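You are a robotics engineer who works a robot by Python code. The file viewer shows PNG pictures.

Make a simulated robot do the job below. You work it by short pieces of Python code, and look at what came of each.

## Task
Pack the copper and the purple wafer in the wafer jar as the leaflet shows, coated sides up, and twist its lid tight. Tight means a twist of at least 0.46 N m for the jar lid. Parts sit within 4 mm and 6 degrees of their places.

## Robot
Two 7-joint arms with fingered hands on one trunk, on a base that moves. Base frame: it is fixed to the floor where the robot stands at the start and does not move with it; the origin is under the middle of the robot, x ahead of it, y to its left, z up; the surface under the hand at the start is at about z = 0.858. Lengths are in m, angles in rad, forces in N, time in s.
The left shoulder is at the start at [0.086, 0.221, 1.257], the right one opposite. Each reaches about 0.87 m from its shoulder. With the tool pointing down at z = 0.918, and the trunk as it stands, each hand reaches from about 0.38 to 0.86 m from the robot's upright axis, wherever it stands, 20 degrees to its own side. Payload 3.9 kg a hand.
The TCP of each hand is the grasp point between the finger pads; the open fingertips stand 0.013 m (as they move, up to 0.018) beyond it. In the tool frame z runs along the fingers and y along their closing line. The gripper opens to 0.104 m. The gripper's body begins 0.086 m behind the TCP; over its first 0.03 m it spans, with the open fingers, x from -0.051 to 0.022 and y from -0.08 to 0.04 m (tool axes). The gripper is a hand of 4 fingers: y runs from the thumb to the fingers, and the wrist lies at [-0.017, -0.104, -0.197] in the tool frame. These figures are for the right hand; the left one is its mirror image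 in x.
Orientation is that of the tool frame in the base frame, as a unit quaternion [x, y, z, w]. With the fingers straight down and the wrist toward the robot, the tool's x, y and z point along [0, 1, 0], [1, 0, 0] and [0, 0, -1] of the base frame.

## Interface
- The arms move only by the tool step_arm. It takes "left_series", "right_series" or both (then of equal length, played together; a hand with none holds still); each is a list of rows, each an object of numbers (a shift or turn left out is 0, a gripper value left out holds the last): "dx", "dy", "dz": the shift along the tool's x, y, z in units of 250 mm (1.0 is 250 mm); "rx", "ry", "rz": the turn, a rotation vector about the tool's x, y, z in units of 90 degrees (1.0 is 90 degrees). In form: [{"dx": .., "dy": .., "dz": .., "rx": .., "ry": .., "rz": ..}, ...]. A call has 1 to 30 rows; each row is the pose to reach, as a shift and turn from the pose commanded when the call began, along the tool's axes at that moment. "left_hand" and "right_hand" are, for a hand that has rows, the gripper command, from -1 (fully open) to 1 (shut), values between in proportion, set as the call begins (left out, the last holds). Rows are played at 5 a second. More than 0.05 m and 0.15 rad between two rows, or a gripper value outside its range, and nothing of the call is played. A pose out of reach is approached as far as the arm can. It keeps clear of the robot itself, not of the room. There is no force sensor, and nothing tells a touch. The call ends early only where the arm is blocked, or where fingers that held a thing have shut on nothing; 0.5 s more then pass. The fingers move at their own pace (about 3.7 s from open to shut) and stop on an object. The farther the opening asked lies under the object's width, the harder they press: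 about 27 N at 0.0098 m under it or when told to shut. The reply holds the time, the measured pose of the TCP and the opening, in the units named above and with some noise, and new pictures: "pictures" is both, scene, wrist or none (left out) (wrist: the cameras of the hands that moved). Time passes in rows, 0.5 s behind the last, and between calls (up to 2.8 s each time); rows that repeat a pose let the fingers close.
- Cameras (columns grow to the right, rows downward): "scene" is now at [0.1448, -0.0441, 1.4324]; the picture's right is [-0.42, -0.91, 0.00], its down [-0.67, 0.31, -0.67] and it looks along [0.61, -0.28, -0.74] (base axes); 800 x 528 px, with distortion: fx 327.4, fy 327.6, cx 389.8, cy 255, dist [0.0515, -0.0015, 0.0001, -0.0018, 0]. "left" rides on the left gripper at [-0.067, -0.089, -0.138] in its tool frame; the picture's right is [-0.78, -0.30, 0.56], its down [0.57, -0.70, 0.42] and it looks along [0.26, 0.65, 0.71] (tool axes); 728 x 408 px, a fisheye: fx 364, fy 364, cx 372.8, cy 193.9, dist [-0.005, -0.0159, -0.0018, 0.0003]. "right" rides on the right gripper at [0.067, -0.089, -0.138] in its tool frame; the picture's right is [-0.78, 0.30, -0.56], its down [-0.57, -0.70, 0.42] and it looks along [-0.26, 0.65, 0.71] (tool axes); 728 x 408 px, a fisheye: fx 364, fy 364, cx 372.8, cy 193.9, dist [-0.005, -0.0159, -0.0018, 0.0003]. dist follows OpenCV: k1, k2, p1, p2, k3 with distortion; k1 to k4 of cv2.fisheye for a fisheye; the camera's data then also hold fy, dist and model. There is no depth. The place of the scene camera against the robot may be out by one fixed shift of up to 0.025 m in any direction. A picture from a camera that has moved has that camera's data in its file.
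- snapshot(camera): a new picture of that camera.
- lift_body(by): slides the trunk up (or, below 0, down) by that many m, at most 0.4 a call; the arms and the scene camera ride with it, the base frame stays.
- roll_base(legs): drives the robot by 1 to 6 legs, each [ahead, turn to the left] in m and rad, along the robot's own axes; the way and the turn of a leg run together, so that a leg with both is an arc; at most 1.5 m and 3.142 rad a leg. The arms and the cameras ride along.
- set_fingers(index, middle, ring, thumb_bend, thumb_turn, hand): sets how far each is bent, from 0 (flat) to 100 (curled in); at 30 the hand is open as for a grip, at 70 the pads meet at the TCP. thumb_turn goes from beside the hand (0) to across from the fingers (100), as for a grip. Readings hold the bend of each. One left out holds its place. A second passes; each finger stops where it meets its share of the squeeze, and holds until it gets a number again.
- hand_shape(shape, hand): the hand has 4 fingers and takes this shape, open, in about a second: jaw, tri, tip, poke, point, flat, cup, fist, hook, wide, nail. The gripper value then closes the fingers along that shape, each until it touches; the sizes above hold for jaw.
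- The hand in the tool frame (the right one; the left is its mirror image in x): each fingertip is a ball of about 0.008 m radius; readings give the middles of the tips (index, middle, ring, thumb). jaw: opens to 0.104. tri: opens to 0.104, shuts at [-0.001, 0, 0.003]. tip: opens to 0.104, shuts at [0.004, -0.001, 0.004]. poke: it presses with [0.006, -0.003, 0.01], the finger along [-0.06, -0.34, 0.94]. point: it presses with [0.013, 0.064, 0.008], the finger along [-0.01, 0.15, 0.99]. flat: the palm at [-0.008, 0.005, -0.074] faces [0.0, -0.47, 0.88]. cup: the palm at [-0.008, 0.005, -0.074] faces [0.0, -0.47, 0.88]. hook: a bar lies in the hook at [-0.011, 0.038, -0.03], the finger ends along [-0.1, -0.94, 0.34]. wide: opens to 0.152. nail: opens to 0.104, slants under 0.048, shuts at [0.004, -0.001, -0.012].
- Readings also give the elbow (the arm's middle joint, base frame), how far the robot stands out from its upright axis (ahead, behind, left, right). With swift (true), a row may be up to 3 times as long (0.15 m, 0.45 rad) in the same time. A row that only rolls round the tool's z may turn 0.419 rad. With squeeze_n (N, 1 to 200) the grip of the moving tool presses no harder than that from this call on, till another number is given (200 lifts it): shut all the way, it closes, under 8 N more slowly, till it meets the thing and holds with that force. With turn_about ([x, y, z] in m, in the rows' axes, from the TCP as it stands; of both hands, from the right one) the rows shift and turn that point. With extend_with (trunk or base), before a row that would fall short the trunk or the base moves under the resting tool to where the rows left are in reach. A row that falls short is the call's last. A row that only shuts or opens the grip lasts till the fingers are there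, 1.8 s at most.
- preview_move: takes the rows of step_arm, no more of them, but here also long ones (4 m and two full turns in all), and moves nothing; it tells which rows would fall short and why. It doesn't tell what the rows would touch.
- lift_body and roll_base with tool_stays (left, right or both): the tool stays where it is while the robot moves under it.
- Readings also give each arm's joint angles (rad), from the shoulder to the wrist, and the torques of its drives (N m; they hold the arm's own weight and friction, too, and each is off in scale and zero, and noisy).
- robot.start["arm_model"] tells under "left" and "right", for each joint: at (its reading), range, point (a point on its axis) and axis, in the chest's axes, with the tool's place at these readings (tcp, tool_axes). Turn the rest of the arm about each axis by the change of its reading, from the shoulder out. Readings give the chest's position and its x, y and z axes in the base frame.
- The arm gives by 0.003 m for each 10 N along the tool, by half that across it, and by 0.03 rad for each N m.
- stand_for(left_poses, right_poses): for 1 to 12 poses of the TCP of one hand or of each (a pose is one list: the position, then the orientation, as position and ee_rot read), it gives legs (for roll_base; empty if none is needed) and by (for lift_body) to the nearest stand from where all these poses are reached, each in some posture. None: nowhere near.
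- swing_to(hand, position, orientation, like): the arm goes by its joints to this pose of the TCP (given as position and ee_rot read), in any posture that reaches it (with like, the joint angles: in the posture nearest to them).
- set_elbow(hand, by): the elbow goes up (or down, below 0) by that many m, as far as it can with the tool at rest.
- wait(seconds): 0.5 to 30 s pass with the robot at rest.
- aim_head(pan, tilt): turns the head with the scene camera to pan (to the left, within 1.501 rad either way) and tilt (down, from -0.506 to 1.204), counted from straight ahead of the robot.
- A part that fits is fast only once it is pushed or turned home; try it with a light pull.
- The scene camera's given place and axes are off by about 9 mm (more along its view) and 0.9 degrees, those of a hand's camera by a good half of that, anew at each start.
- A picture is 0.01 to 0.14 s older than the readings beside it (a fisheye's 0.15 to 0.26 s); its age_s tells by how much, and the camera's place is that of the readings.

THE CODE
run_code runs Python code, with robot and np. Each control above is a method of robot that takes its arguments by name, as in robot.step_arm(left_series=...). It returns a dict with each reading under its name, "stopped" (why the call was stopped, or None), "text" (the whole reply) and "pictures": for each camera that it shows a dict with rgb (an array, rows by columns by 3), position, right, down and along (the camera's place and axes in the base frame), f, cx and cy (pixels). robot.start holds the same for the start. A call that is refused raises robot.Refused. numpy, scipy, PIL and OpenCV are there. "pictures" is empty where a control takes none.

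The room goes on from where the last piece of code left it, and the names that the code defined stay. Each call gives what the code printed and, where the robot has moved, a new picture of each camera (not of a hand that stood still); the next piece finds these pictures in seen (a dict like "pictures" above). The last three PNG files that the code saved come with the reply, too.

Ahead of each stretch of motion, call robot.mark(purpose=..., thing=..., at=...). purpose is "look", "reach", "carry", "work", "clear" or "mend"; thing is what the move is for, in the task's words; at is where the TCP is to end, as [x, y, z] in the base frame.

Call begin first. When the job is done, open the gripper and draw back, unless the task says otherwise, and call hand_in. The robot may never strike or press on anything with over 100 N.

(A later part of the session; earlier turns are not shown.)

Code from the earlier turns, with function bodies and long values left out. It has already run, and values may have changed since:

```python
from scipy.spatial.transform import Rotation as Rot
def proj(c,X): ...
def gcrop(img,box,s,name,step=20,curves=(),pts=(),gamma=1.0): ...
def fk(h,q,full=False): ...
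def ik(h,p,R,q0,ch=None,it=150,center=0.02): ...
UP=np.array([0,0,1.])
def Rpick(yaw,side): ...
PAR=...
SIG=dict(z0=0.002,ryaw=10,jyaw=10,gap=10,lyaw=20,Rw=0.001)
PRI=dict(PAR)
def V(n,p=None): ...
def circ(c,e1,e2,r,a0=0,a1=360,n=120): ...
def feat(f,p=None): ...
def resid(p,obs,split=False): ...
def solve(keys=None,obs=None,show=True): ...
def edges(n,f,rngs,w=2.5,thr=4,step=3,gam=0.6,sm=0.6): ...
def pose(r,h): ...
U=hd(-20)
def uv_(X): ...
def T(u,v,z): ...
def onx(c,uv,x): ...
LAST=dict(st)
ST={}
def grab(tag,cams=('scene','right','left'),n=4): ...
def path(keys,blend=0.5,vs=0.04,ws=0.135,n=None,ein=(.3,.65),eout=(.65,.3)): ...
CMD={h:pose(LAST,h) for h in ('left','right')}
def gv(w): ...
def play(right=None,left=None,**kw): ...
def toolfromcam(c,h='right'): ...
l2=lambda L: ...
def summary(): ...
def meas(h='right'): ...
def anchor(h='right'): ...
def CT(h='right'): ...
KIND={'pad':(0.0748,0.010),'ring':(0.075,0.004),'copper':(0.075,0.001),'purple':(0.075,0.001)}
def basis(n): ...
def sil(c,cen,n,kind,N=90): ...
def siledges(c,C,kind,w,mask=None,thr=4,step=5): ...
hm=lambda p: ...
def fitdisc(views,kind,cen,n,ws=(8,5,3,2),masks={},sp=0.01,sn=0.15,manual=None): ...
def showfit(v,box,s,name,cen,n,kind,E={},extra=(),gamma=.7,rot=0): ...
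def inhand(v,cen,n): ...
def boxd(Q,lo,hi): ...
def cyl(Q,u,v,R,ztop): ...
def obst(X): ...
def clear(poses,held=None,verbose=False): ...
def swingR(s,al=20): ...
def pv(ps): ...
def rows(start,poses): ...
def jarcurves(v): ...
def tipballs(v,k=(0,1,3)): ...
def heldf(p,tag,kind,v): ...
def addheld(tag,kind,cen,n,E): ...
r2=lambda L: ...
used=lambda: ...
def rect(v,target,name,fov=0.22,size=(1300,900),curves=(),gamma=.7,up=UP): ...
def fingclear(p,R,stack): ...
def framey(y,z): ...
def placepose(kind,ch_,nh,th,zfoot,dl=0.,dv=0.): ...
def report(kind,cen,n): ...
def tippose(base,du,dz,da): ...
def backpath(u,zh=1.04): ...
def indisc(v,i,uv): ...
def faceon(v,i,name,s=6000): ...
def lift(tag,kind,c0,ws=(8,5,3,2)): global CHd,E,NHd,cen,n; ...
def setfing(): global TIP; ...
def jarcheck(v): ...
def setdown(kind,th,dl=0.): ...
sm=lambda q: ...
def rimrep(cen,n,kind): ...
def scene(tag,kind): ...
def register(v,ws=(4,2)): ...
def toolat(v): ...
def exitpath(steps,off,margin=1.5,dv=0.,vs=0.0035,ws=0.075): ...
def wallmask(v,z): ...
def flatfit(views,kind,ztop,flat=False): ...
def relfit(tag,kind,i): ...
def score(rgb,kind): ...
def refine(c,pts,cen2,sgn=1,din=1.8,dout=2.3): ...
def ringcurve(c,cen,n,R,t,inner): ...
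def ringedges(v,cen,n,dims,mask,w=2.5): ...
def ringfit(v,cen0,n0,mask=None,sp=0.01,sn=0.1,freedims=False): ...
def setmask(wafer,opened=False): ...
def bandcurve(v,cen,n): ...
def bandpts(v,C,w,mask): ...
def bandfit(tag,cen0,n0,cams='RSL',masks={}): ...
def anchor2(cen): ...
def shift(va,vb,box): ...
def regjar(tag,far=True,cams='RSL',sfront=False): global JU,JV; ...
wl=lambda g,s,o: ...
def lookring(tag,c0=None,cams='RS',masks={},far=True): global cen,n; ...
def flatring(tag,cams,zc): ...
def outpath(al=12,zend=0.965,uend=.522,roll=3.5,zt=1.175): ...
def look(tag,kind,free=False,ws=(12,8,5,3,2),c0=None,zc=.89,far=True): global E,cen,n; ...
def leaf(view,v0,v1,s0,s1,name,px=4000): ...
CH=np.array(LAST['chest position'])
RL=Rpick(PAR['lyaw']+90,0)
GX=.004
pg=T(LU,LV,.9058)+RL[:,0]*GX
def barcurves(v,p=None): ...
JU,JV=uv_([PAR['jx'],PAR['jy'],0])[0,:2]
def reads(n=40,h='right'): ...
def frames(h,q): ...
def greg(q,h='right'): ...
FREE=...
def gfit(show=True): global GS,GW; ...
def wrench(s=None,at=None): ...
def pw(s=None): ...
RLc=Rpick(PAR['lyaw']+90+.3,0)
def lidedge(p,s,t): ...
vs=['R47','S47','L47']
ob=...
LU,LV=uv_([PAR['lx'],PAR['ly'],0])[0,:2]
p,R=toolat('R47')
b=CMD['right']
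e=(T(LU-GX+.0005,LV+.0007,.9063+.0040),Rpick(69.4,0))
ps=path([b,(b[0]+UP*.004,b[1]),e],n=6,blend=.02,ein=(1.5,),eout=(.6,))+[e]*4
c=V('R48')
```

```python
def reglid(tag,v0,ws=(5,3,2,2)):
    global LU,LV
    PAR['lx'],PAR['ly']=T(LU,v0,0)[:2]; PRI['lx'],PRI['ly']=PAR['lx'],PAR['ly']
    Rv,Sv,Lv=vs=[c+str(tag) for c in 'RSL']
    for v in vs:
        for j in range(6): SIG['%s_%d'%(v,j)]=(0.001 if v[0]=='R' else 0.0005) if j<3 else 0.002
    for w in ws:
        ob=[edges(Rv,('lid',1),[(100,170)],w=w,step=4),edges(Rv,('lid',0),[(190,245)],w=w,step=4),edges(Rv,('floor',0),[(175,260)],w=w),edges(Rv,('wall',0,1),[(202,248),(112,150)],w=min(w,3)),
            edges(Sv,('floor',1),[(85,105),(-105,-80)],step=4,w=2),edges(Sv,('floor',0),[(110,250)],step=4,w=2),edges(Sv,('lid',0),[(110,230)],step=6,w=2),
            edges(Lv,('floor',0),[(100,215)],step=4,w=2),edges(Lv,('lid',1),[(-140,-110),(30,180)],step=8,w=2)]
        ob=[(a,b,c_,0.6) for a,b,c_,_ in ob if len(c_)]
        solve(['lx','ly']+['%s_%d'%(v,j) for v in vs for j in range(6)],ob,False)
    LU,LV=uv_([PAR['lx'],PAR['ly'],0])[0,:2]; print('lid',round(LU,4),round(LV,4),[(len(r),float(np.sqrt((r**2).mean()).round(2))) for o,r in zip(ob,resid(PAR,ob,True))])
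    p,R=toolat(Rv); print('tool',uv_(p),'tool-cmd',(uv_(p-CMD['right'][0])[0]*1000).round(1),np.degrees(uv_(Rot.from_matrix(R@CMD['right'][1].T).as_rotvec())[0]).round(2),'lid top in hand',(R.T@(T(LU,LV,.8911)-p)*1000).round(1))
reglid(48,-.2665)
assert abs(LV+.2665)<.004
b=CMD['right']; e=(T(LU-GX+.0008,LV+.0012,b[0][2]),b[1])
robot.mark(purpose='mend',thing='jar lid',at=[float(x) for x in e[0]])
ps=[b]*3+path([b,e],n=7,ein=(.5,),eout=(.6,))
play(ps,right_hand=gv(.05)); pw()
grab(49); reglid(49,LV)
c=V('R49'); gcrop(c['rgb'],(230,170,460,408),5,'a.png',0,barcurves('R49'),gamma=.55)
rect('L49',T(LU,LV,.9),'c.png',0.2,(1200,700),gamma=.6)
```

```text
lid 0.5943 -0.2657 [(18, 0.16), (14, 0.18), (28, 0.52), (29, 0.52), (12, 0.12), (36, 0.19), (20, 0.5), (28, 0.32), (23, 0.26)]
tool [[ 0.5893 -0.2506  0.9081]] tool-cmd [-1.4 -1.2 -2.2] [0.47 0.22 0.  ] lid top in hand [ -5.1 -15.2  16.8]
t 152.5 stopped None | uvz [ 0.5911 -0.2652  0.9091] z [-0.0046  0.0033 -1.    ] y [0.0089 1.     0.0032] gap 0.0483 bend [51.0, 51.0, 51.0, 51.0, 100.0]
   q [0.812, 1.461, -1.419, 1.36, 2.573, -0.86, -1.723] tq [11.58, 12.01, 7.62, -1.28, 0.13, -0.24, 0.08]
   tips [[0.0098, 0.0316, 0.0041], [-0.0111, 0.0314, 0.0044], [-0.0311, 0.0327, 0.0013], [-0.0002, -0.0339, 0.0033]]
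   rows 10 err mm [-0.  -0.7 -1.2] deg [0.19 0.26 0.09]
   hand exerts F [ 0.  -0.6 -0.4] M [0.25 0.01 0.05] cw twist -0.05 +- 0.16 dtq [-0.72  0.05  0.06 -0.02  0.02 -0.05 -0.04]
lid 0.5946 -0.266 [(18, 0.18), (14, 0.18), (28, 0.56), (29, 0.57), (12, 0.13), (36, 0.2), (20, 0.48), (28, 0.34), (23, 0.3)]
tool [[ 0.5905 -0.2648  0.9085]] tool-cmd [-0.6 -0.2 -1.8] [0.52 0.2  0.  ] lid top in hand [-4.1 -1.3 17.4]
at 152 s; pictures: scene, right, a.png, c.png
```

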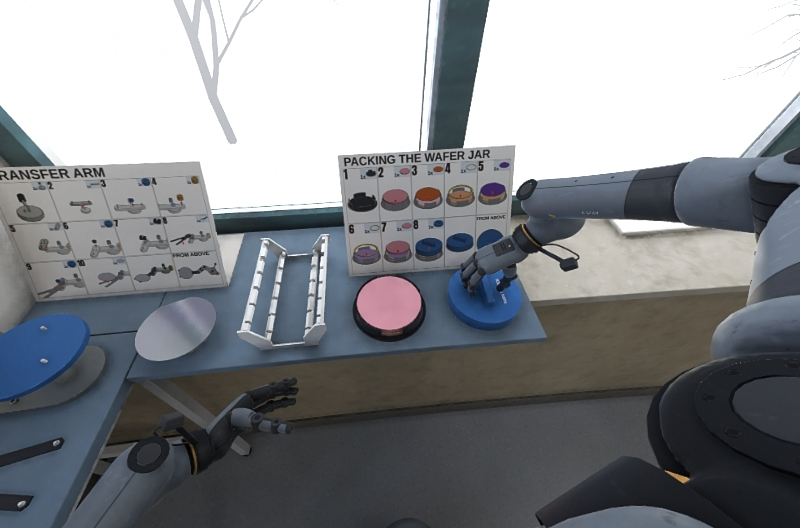

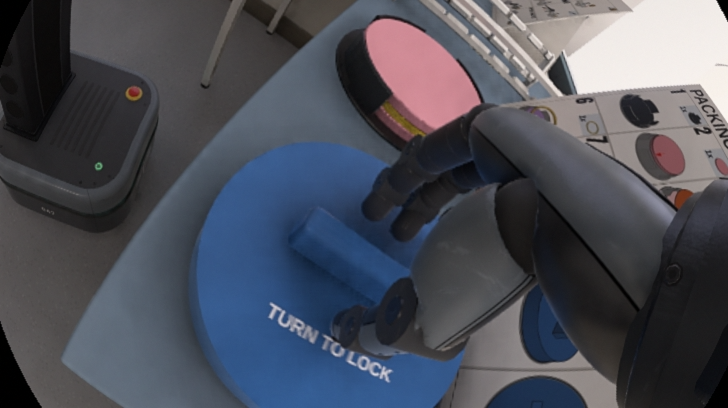

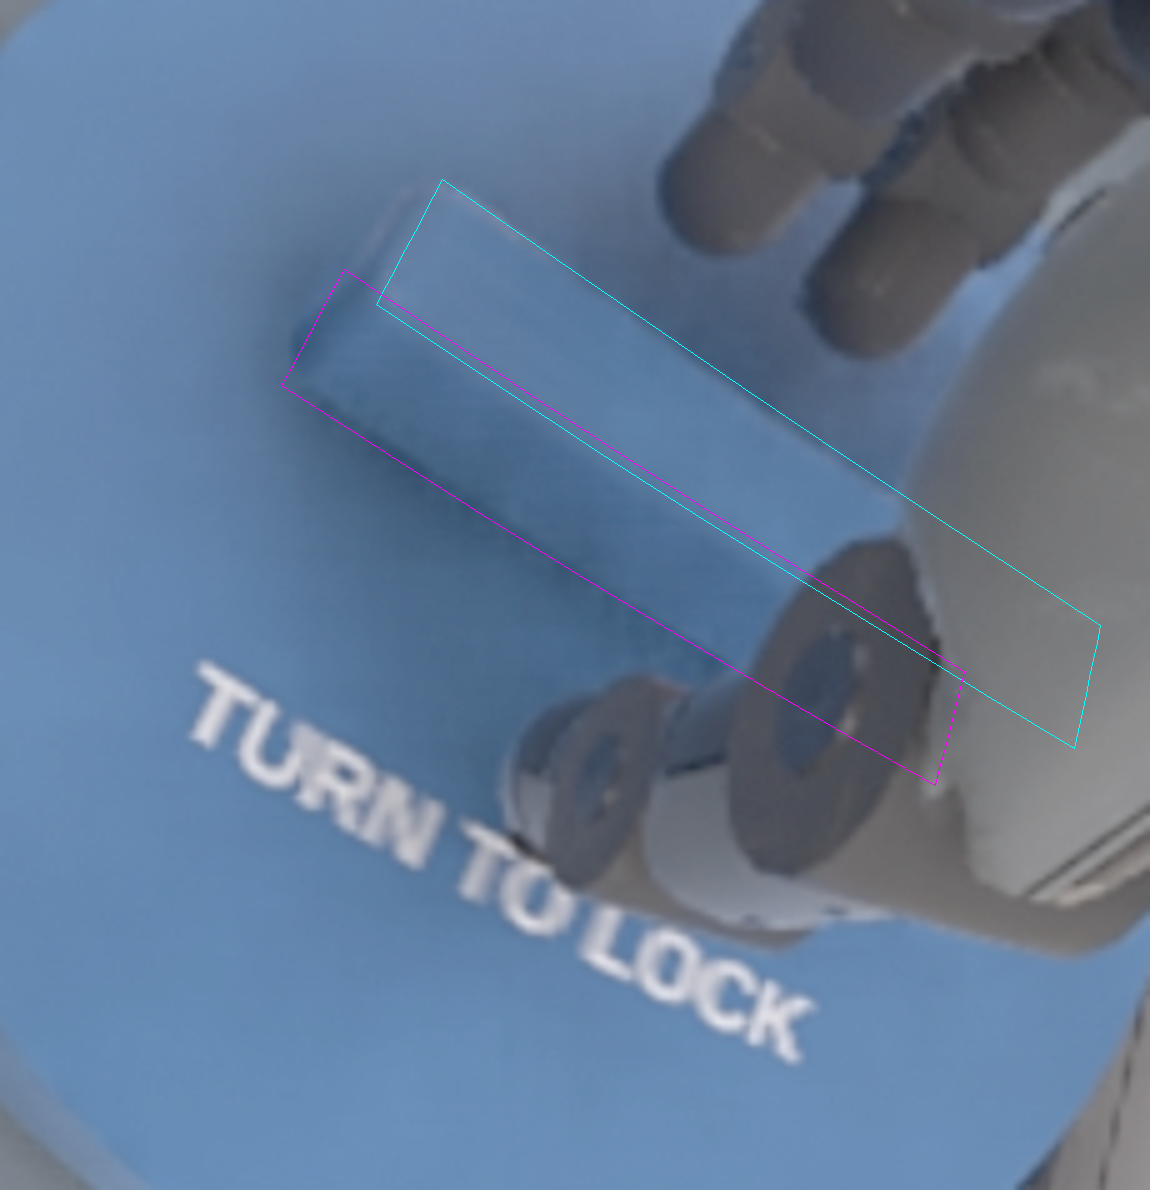

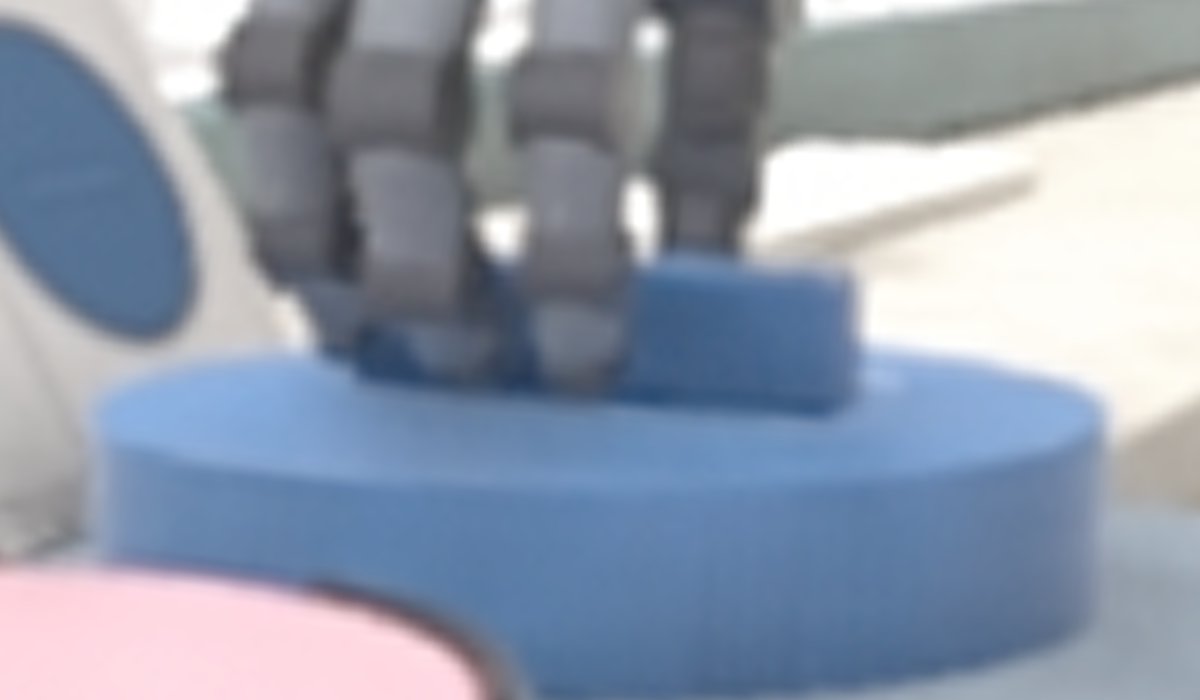

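```python
FREE[LAST['clock']]=(np.array(LAST['right_joint angles']),np.array(LAST['right_joint torques']))
b=CMD['right']; robot.mark(purpose='reach',thing='jar lid',at=[float(x) for x in b[0]])
play([b],right_hand=1); pw()
grab(50); reglid(50,LV)
c=V('R50'); gcrop(c['rgb'],(230,170,460,408),5,'a.png',0,barcurves('R50'),gamma=.55)
rect('L50',T(LU,LV,.9),'c.png',0.2,(1200,700),[feat(('lid',1))],gamma=.6)
```

```text
t 154.7 stopped None | uvz [ 0.5908 -0.2651  0.9094] z [-0.0046  0.0033 -1.    ] y [0.0089 1.     0.0032] gap 0.0067 bend [68.0, 69.0, 69.0, 64.0, 100.0]
   q [0.812, 1.461, -1.419, 1.36, 2.573, -0.86, -1.724] tq [12.4, 11.74, 7.13, -0.74, 0.02, -0.11, 0.18]
   tips [[0.0078, 0.01, 0.0037], [-0.0113, 0.0094, 0.0044], [-0.0302, 0.0091, 0.001], [0.0003, -0.0163, 0.0035]]
   rows 1 err mm [-0.3 -0.6 -0.9] deg [0.19 0.26 0.09]
   hand exerts F [-2.6  1.7  0.9] M [-0.81 -0.5  -0.32] cw twist 0.32 +- 0.16 dtq [ 0.1  -0.22 -0.43  0.52 -0.09  0.08  0.06]
lid 0.5946 -0.2683 [(18, 0.13), (14, 0.42), (29, 0.59), (29, 0.51), (12, 0.1), (36, 0.21), (20, 0.47), (28, 0.34), (23, 0.41)]
tool [[ 0.5903 -0.266   0.9086]] tool-cmd [-0.8 -1.4 -1.7] [0.52 0.26 0.  ] lid top in hand [-4.4 -2.4 17.5]
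at 155 s; pictures: scene, right, a.png, c.png
```

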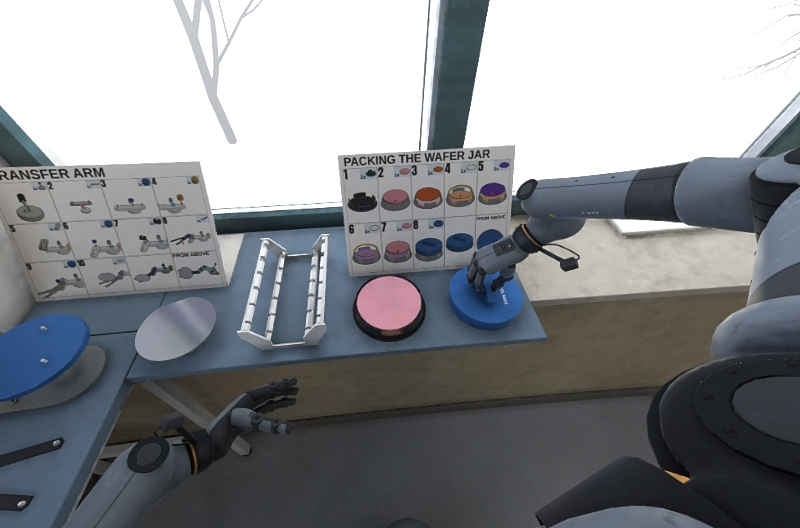

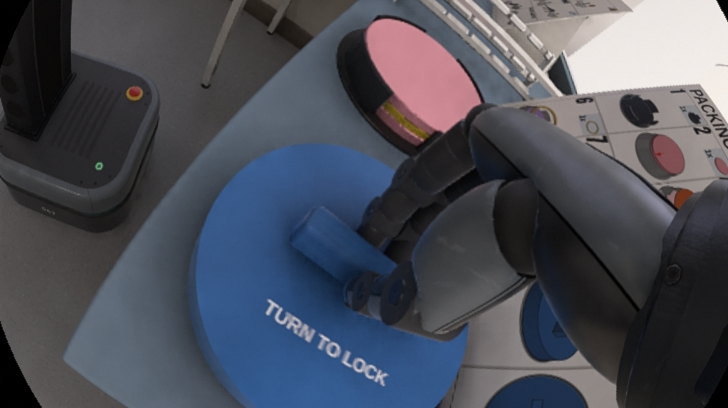

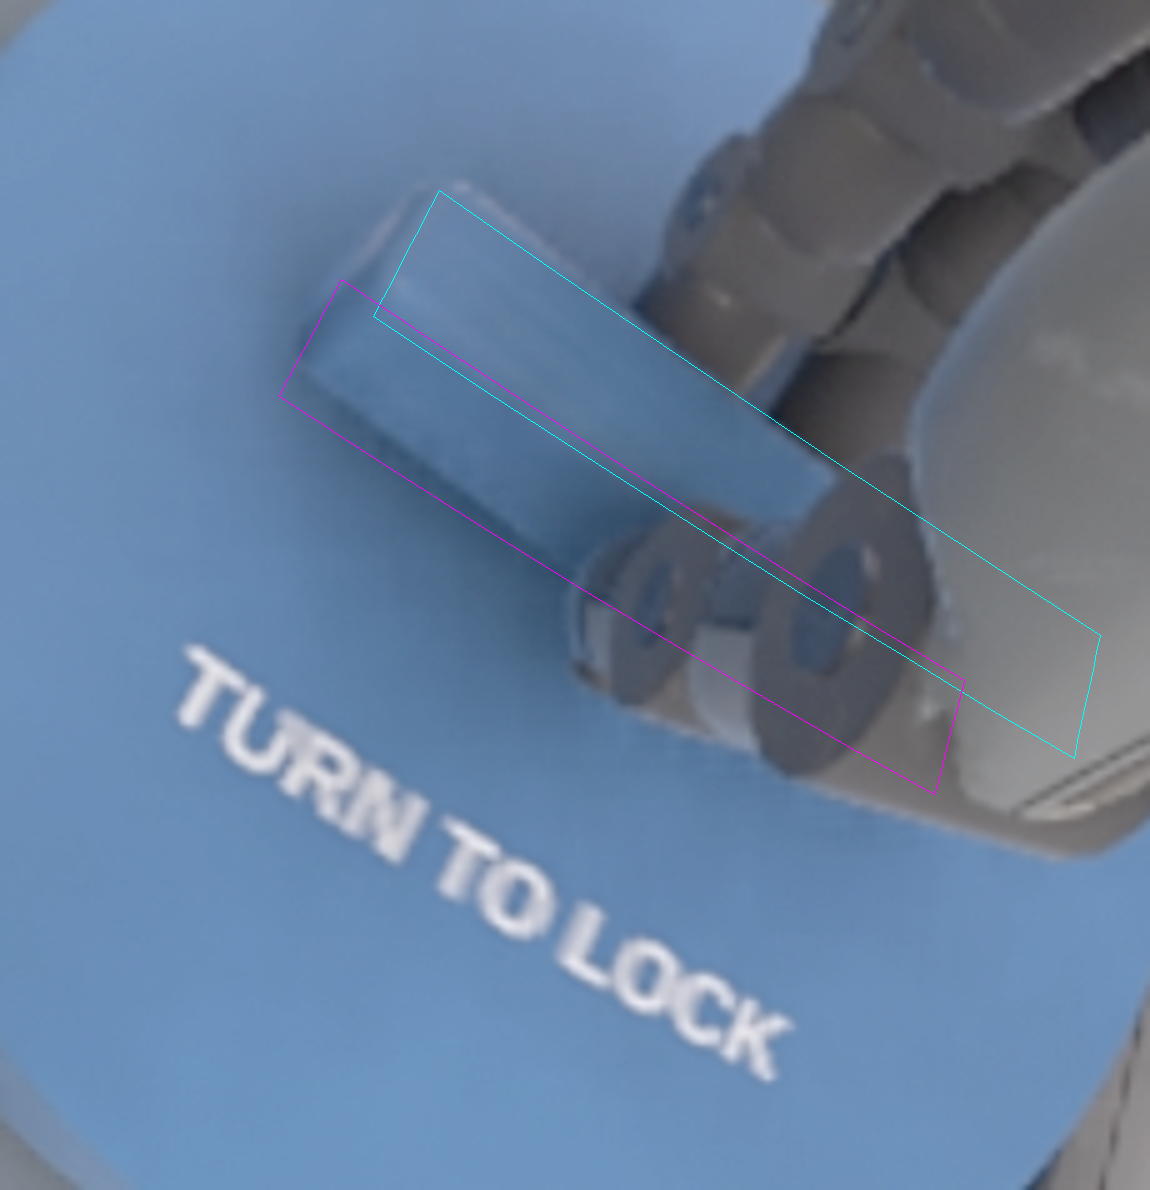

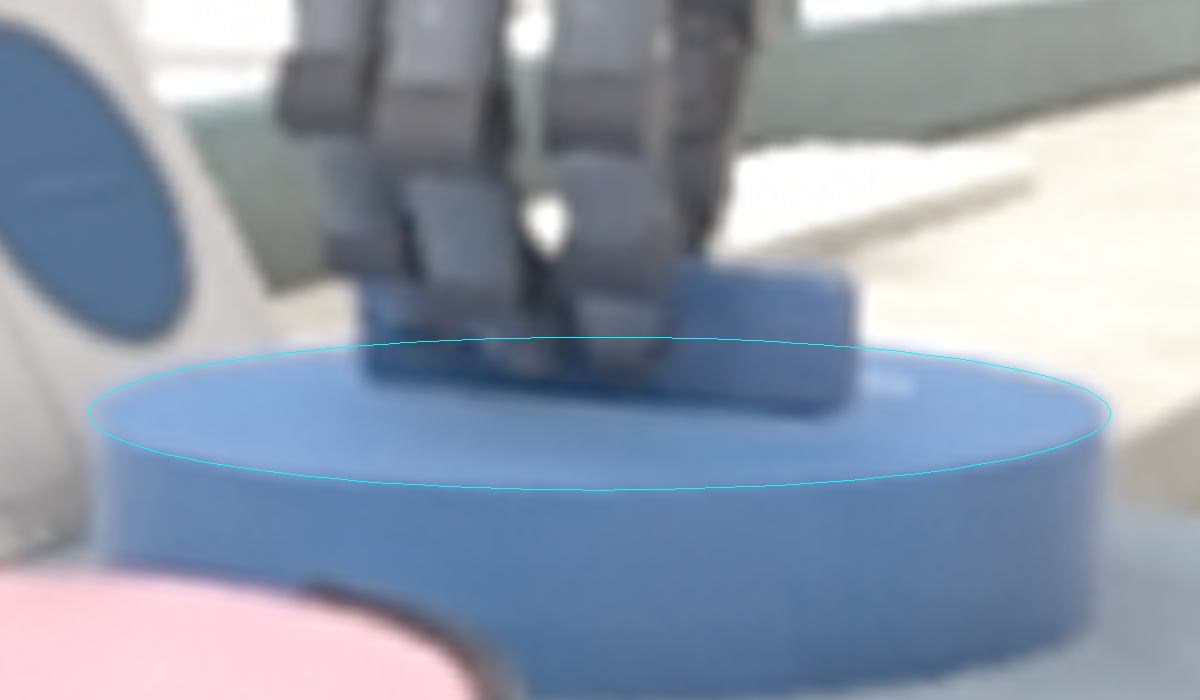

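```python
LH=np.array([-.0044,-.0024,.0175])
def lidpose(u,v,zbot,psi):
    R=Rpick(psi,0); return T(u,v,zbot+.0323)-R@LH,R
b=CMD['right']; e=lidpose(JU,JV,.901,159.8)
keys=[b,(b[0]+UP*.045,Rpick(80,0)),lidpose(JU,JV-.03,.912,146),e]
ps=path(keys,blend=.7,vs=.022,ws=.12)
for p,R in ps: print((uv_(p+R@LH)[0]-[JU,JV,.0323+.891]).round(3))
clear(ps); print(pv(ps))
q=np.array(LAST['right_joint angles'])
for p,R in ps: q,er,m=ik('right',p,R,q,CH)
for psi in range(160,-111,-30):
    q,er,m=ik('right',*lidpose(JU,JV,.865,psi),q,CH); print(psi,q.round(2),wrench({'right_joint angles':q,'right_joint torques':np.zeros(7)})[2].round(2))
print(robot.preview_move(right_series=rows(b,ps+[lidpose(JU,JV,.865,a) for a in range(160,-111,-30)]))['text'])
```

```text
[ 0.003 -0.23  -0.024]
[ 0.003 -0.229 -0.01 ]
[ 0.003 -0.223  0.009]
[ 0.003 -0.207  0.015]
[ 0.003 -0.187  0.016]
[ 0.003 -0.167  0.017]
[ 0.003 -0.147  0.017]
[ 0.002 -0.127  0.018]
[ 0.002 -0.107  0.018]
[ 0.002 -0.087  0.019]
[ 0.001 -0.067  0.02 ]
[ 0.001 -0.048  0.02 ]
[ 0.    -0.029  0.019]
[ 0.    -0.014  0.015]
[ 0.    -0.004  0.012]
[0.   0.   0.01]
clearance mm,row {'rack': (98, 15), 'table': (37, 0), 'discs': (950, 0), 'leaflet': (72, 14), 'jar': (39, 15), 'lid': (-16, 0), 'left': (183, 15)} rows 16
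every row is in reach
160 [ 1.05  0.7  -1.27  1.01  1.86 -1.67 -2.34] [2.58 0.47 1.23 0.11 0.64 0.1 ]
130 [ 0.87  0.81 -1.01  1.16  1.85 -1.51 -1.9 ] [2.15 0.45 1.   0.14 0.5  0.17]
100 [ 0.62  0.9  -0.77  1.41  1.74 -1.27 -1.42] [1.75 0.49 0.8  0.16 0.37 0.19]
70 [ 0.41  0.98 -0.67  1.66  1.5  -0.96 -0.85] [1.51 0.56 0.72 0.17 0.29 0.17]
40 [ 0.27  1.   -0.69  1.84  0.97 -0.75 -0.04] [1.36 0.67 0.72 0.16 0.25 0.14]
10 [ 0.15  0.84 -0.63  1.88  0.37 -0.92  0.67] [1.25 0.69 0.69 0.16 0.23 0.1 ]
-20 [ 0.14  0.62 -0.61  1.82  0.01 -1.24  1.13] [1.19 0.66 0.63 0.16 0.22 0.11]
-50 [ 0.15  0.23 -0.43  1.64 -0.36 -1.52  1.34] [1.24 0.52 0.58 0.15 0.23 0.13]
-80 [ 0.27 -0.07 -0.21  1.39 -0.65 -1.71  1.62] [1.43 0.46 0.57 0.15 0.27 0.16]
-110 [ 0.49 -0.23  0.1   1.11 -0.8  -1.86  1.99] [1.74 0.45 0.61 0.15 0.35 0.18]
every row is in reach
right fingertips at the last pose, as now bent (base frame): [[0.551, -0.254, 0.909], [0.533, -0.248, 0.909], [0.516, -0.241, 0.912], [0.552, -0.227, 0.91]]
at 155 s; pictures: scene
```

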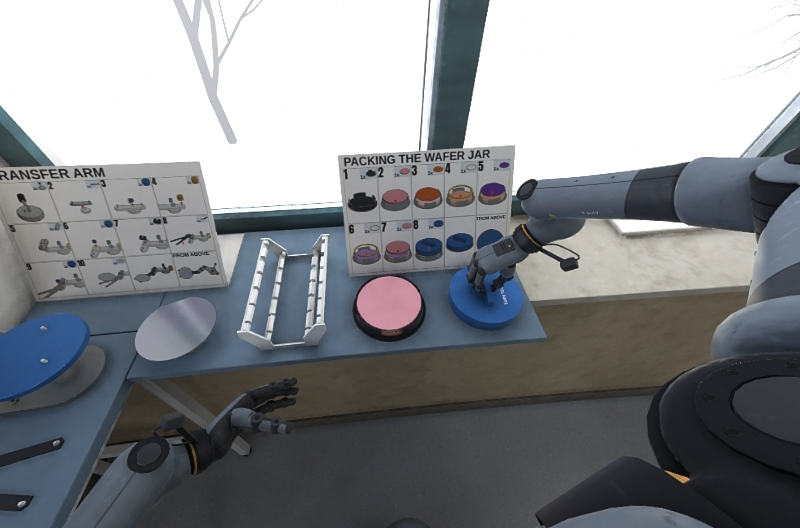

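```python
robot.mark(purpose='carry',thing='jar lid',at=[float(x) for x in lidpose(JU,JV,.865,159.8)[0]])
play(ps); pw()
grab(51)
KIND['lid']=(.0845,.0323)
p,R=pose(LAST,'right'); cen=p+R@(LH+[0,0,.01615]); n=R[:,2]
rect('L51',T(JU,JV,.9),'c.png',0.24,(1200,800),[circ(cen+n*s*.01615,*basis(n),.0845) for s in (-1,1)]+[feat(('floor',0))],gamma=.6)
rect('S51',T(JU,JV,.9),'b.png',0.24,(900,900),[circ(cen+n*s*.01615,*basis(n),.0845) for s in (-1,1)]+[feat(('floor',0))],gamma=.6)
showfit('R51',(130,100,490,408),3.2,'a.png',cen,n,'lid',extra=[proj(V('R51'),feat(('floor',0)))],gamma=.6)
```

```text
t 158.3 stopped None | uvz [ 0.5899 -0.0436  0.9498] z [ 0.  0. -1.] y [-1.      0.0091  0.    ] gap 0.0067 bend [68.0, 68.0, 70.0, 64.0, 100.0]
   q [1.187, 0.787, -1.461, 1.108, 2.054, -1.618, -2.32] tq [19.92, 6.93, 7.57, -0.2, -0.28, -0.53, 0.15]
   tips [[0.0078, 0.01, 0.0037], [-0.0113, 0.0094, 0.0044], [-0.03, 0.0078, 0.0009], [0.0003, -0.0163, 0.0035]]
   rows 16 err mm [-0.2 -1.9 -1. ] deg [ 0.    0.   -0.32]
   hand exerts F [-0.7 -0.6  1.7] M [ 0.12 -0.37 -0.08] cw twist 0.08 +- 0.09 dtq [ 0.88  0.48  0.26 -0.11 -0.08  0.05  0.03]
at 158 s; pictures: scene, right, c.png, b.png, a.png
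```

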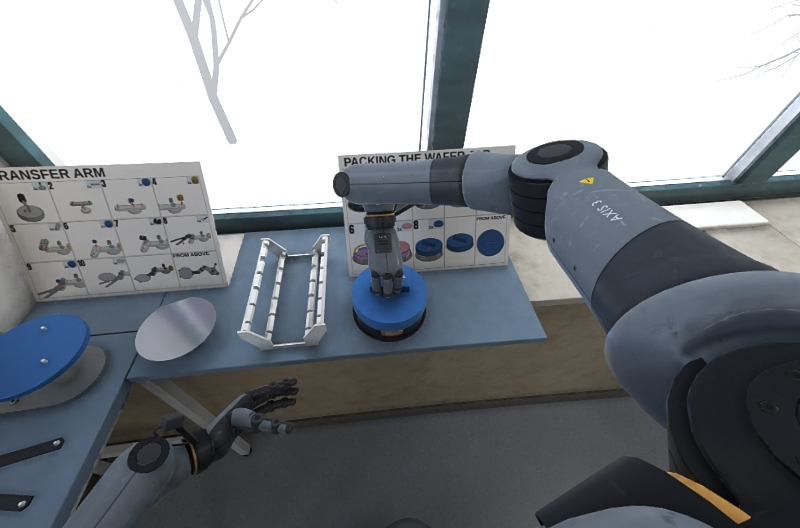

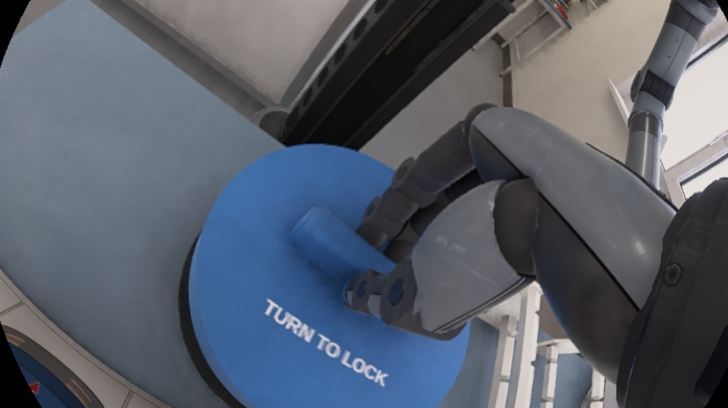

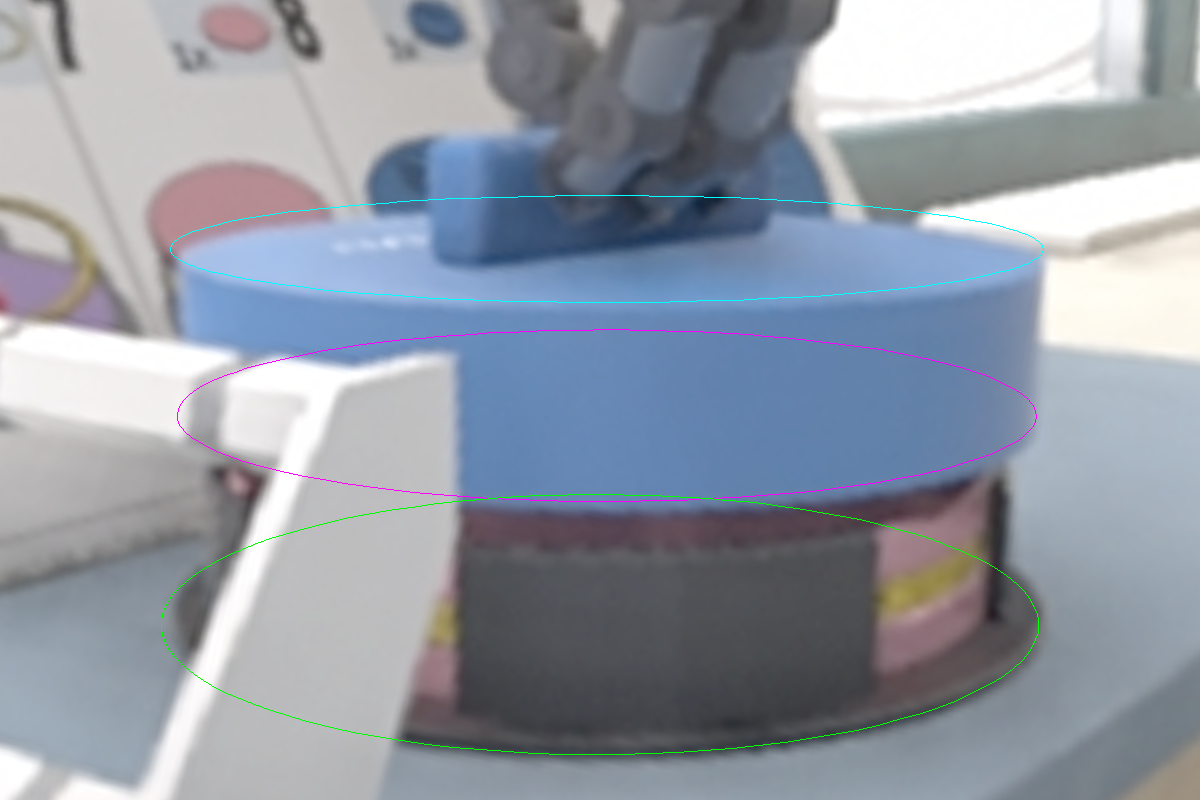

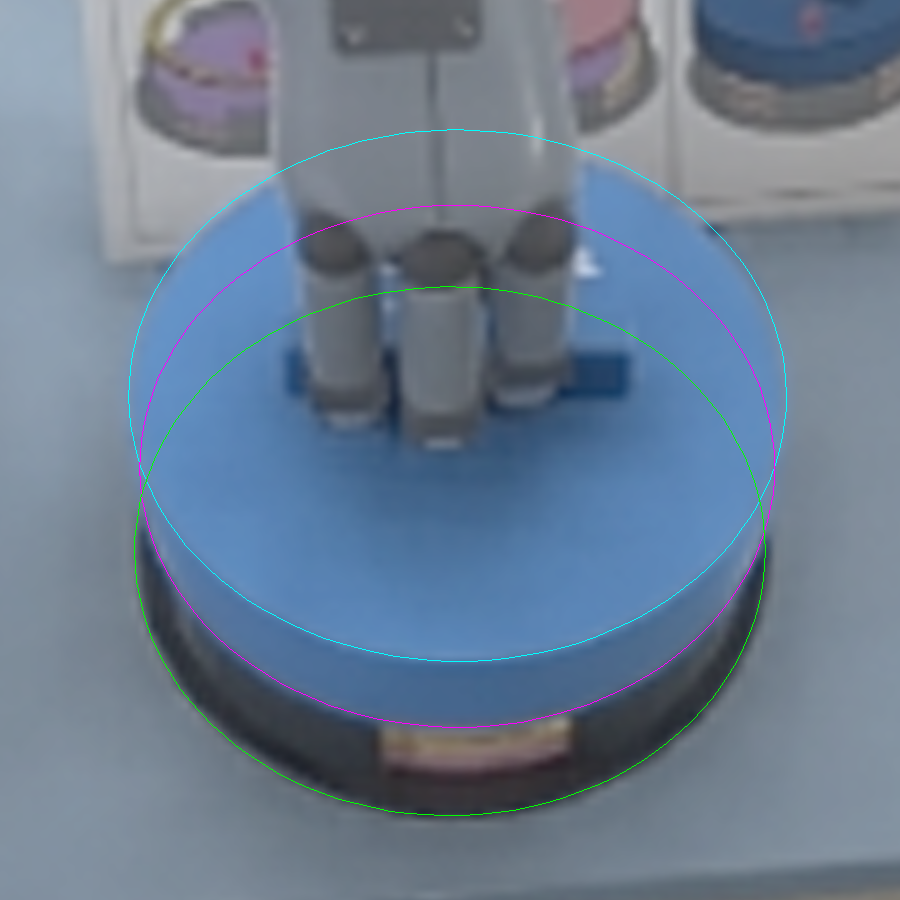

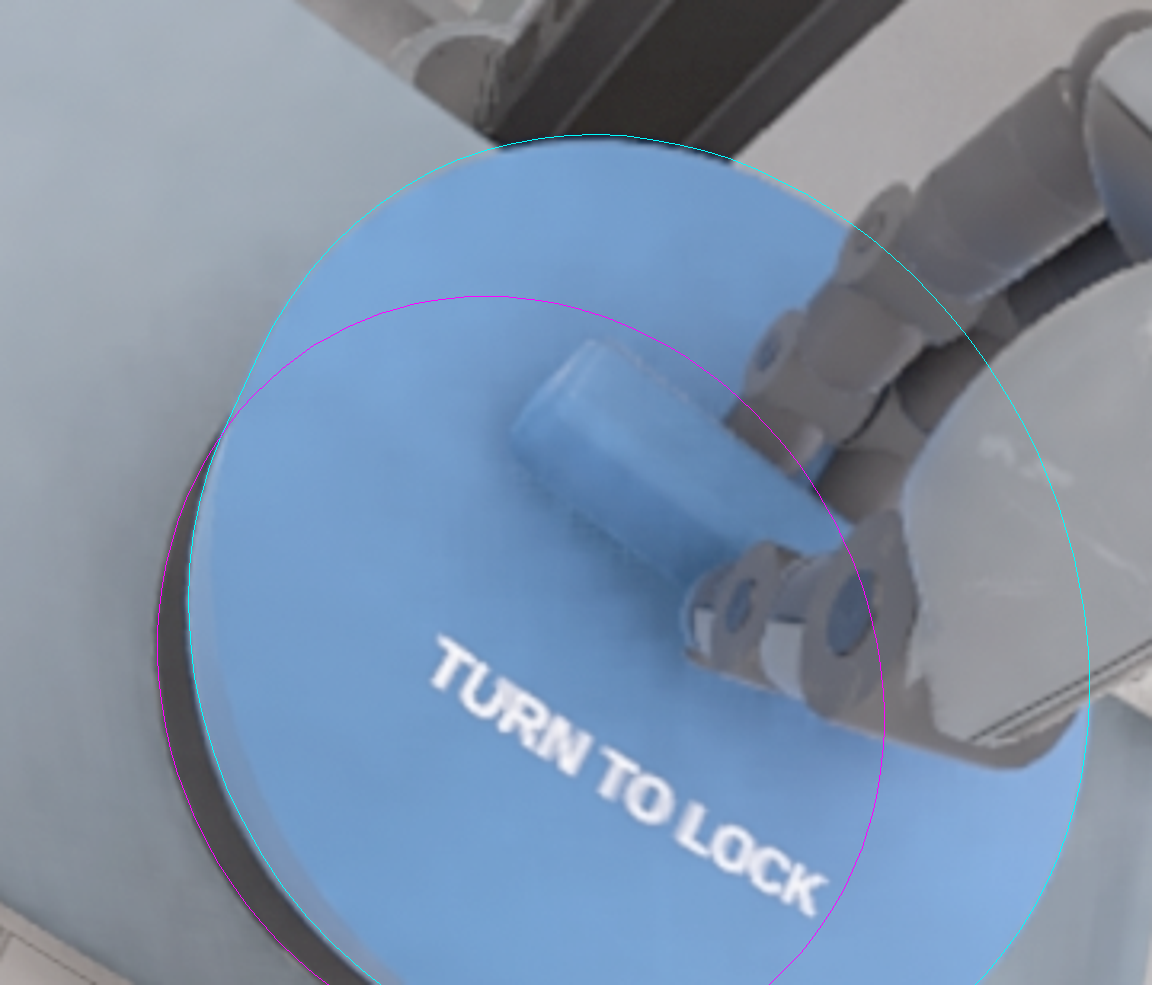

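```python
def lidc(p,tag,top):
    g=lambda a:p['ld%s_%s'%(tag,a)]
    n=T(g('a'),g('b'),1); n/=np.linalg.norm(n); e1=U-n*(n@U); e1/=np.linalg.norm(e1)
    return circ(T(JU+g('u'),JV+g('v'),g('z'))+n*.0323*top,e1,np.cross(n,e1),p['Rl'],-180,180)
def lidfit(tag,psi,zb=None,ws=(3,2,2),useR=True,useS=True,show=True,sfl=((115,245),),slb=((110,250),),slt=((55,100),(-100,-55)),llt=((50,80),(-125,-95))):
    Rv,Sv,Lv=vs=[c+str(tag) for c in 'RSL']
    p,R=pose(ST[Rv],'right'); c=uv_(p+R@(LH+[0,0,.0323]))[0]; ks=[]
    for a,x,s in zip('uvzab',(c[0]-JU,c[1]-JV,zb or c[2],0,0),(.005,.005,.005,.05,.05)):
        k='ld%s_%s'%(tag,a); PAR[k]=PRI[k]=x; SIG[k]=s; ks.append(k)
    for v in vs:
        for j in range(6): SIG['%s_%d'%(v,j)]=(0.001 if v[0]=='R' else 0.0005) if j<3 else 0.002
    for w in ws:
        ob=[edges(Lv,('floor',0),[(112,215),(55,78)],step=4,w=1.5),edges(Lv,(lidc,tag,0),[(120,215)],step=4,w=w),edges(Lv,(lidc,tag,1),llt,step=5,w=w)]
        if useS: ob+=[edges(Sv,('floor',0),sfl,step=4,w=1.5),edges(Sv,(lidc,tag,0),slb,step=4,w=2),edges(Sv,(lidc,tag,1),slt,step=4,w=2)]
        if useR: ob+=[edges(Rv,(lidc,tag,1),[(psi+25,psi+100),(psi-105,psi-75)],w=w,step=4),edges(Rv,(lidc,tag,0),[(psi+122,psi+178)],w=w,step=4),edges(Rv,('floor',0),[(psi+118,psi+178)],w=min(w,3),step=4)]
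        ob=[(a,b,c_,0.6) for a,b,c_,_ in ob if len(c_)]
        solve(ks+['%s_%d'%(v,j) for v in vs for j in range(6)],ob,False)
    x=np.array([PAR[k] for k in ks])
    print('lid bottom off jar mm',(x[:2]*1000).round(1),'z',x[2].round(4),'leans deg (to u, to v)',np.degrees(x[3:]).round(2),[(o[0][0],len(r),float(np.sqrt((r**2).mean()).round(2))) for o,r in zip(ob,resid(PAR,ob,True))])
    p,R=toolat(Rv); n=T(x[3],x[4],1); top=T(JU+x[0],JV+x[1],x[2])+n*.0323
    print(' tool-cmd',(uv_(p-CMD['right'][0])[0]*1000).round(1),'lid top in hand',(R.T@(top-p)*1000).round(1),'normal in hand deg',np.degrees(R.T@n)[:2].round(2))
    if show:
        cv=[lidc(PAR,tag,1),lidc(PAR,tag,0),feat(('floor',0))]
        rect(Lv,T(JU,JV,.89),'c.png',0.24,(1200,700),cv,gamma=.6); rect(Sv,T(JU,JV,.89),'b.png',0.24,(800,800),cv,gamma=.6)
        c=V(Rv); gcrop(c['rgb'],(130,100,490,408),3,'a.png',0,[proj(c,a) for a in cv],gamma=.6)
    return x
x=lidfit(51,160)
```

```text
lid bottom off jar mm [ 0.2 -1. ] z 0.8989 leans deg (to u, to v) [-0.13 -0.58] [('L', 27, 0.34), ('L', 23, 0.25), ('L', 13, 0.28), ('S', 33, 0.28), ('S', 34, 0.41), ('S', 24, 0.19), ('R', 26, 0.4), ('R', 15, 0.22), ('R', 16, 0.24)]
 tool-cmd [-0.1 -1.5 -1.9] lid top in hand [-4.6 -2.6 17.7] normal in hand deg [0.81 0.18]
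at 158 s; pictures: c.png, b.png, a.png
```

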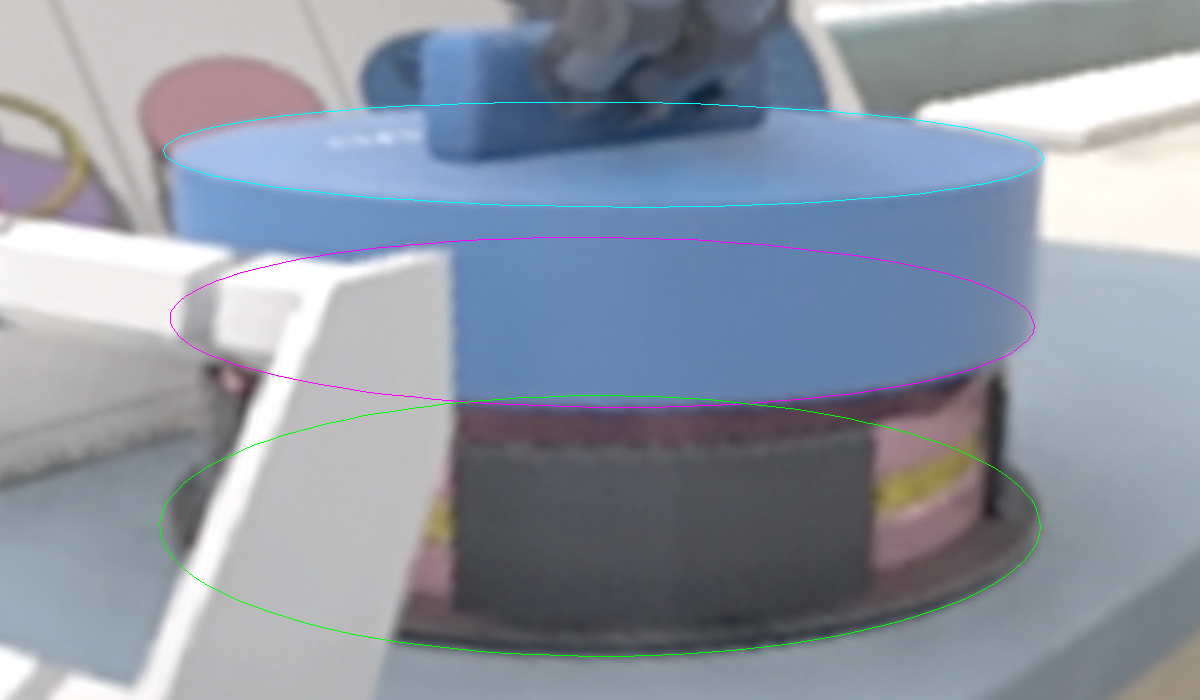

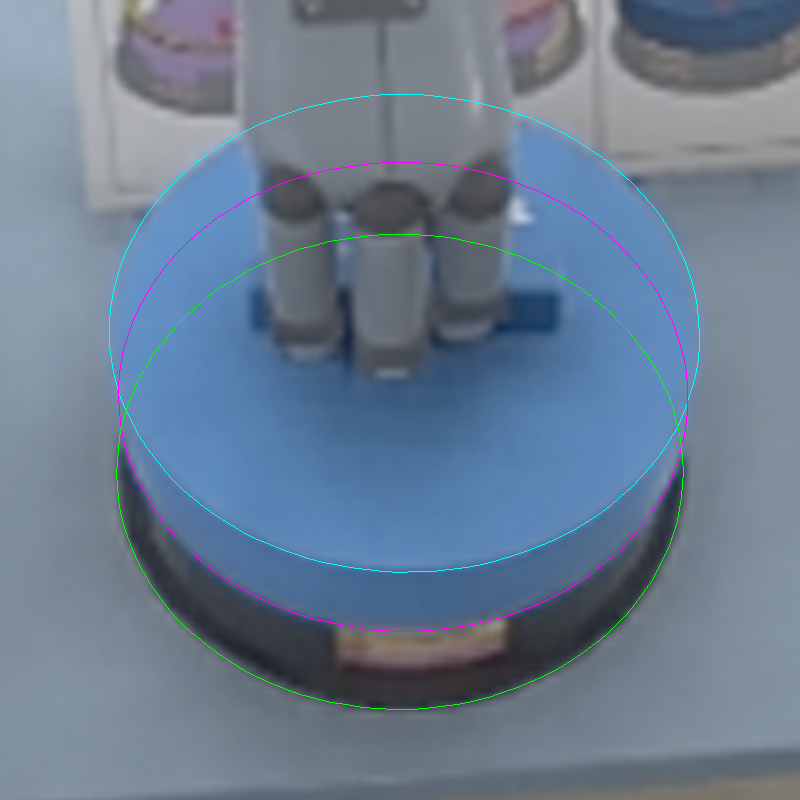

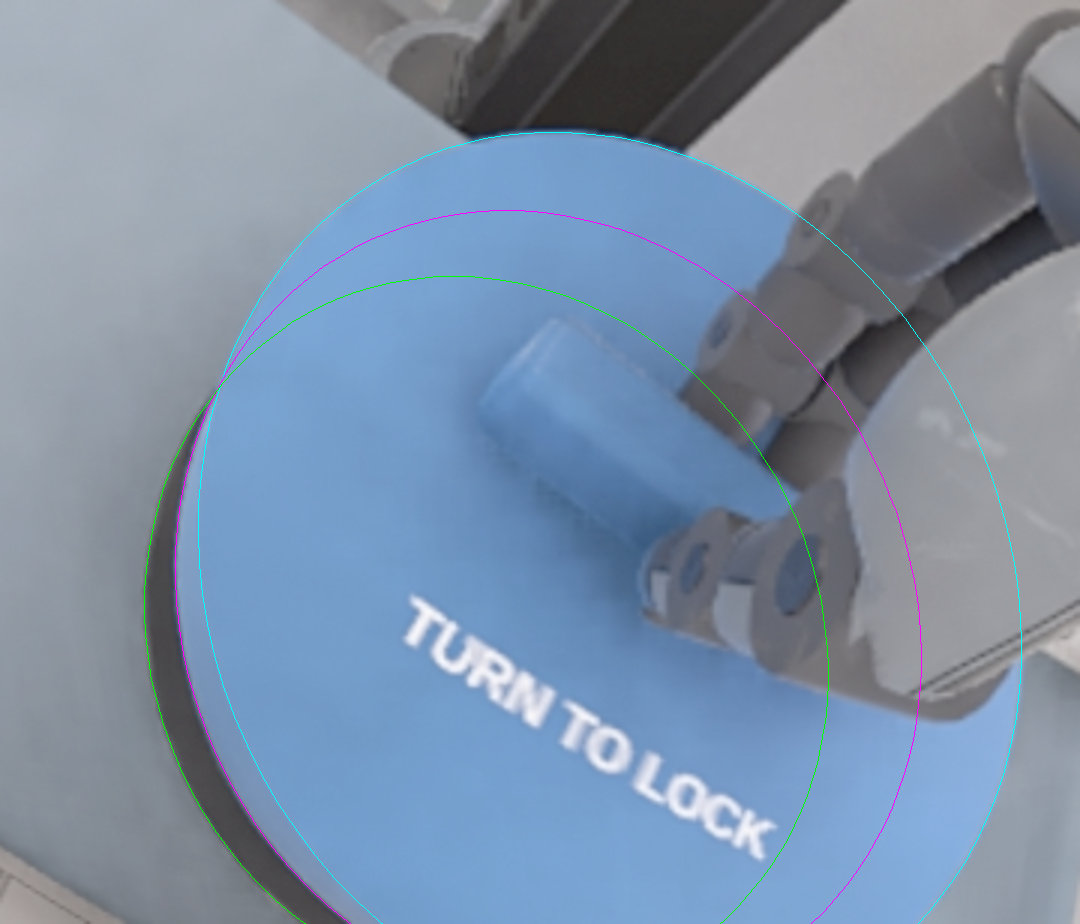

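```python
LH=np.array([-.0046,-.0026,.0177]); TILT=Rot.from_rotvec([0,np.radians(.55),0]).as_matrix()
print('normal in hand after tilt', np.degrees(TILT@np.array([np.radians(.81),np.radians(.18),-1]))[:2])
OFF=T(-.0001,-.0012,-.0019)
def lidpose(zbot,psi,du=0,dv=0):
    R=Rpick(psi,0)@TILT; return T(JU+du,JV+dv,zbot+.0323)-R@LH-OFF,R
b=CMD['right']; ps=path([b,lidpose(.896,159.8),lidpose(.885,159.8)],vs=.004,blend=.3,ein=(.6,),eout=(.6,))
play(ps); pw(); grab(52); x=lidfit(52,160)
```

```text
normal in hand after tilt [0.26 0.18]
t 159.6 stopped None | uvz [ 0.5899 -0.0426  0.9357] z [-0.0025 -0.0105 -0.9999] y [-1.      0.0064  0.0024] gap 0.0067 bend [68.0, 68.0, 70.0, 64.0, 100.0]
   q [1.171, 0.75, -1.463, 1.063, 2.037, -1.613, -2.33] tq [19.23, 6.38, 7.26, -0.13, -0.27, -0.67, 0.11]
   tips [[0.0078, 0.01, 0.0037], [-0.0113, 0.0094, 0.0044], [-0.03, 0.0078, 0.0009], [0.0003, -0.0163, 0.0035]]
   rows 5 err mm [-0.1 -2.1 -1.2] deg [-0.05  0.14 -0.16]
   hand exerts F [1.1 0.4 0.1] M [-0.12  0.25  0.07] cw twist -0.07 +- 0.09 dtq [ 0.12  0.    0.21 -0.07 -0.06 -0.08 -0.01]
lid bottom off jar mm [-0.4  0.5] z 0.8866 leans deg (to u, to v) [ 0.08 -0.12] [('L', 27, 0.31), ('L', 24, 0.5), ('L', 12, 0.57), ('S', 33, 0.39), ('S', 36, 0.7), ('S', 24, 0.1), ('R', 25, 0.29), ('R', 15, 0.16), ('R', 16, 0.23)]
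 tool-cmd [-0.4 -0.8 -0.2] lid top in hand [-4.6 -2.6 17.8] normal in hand deg [0.81 0.06]
at 160 s; pictures: scene, right, c.png, b.png, a.png
```

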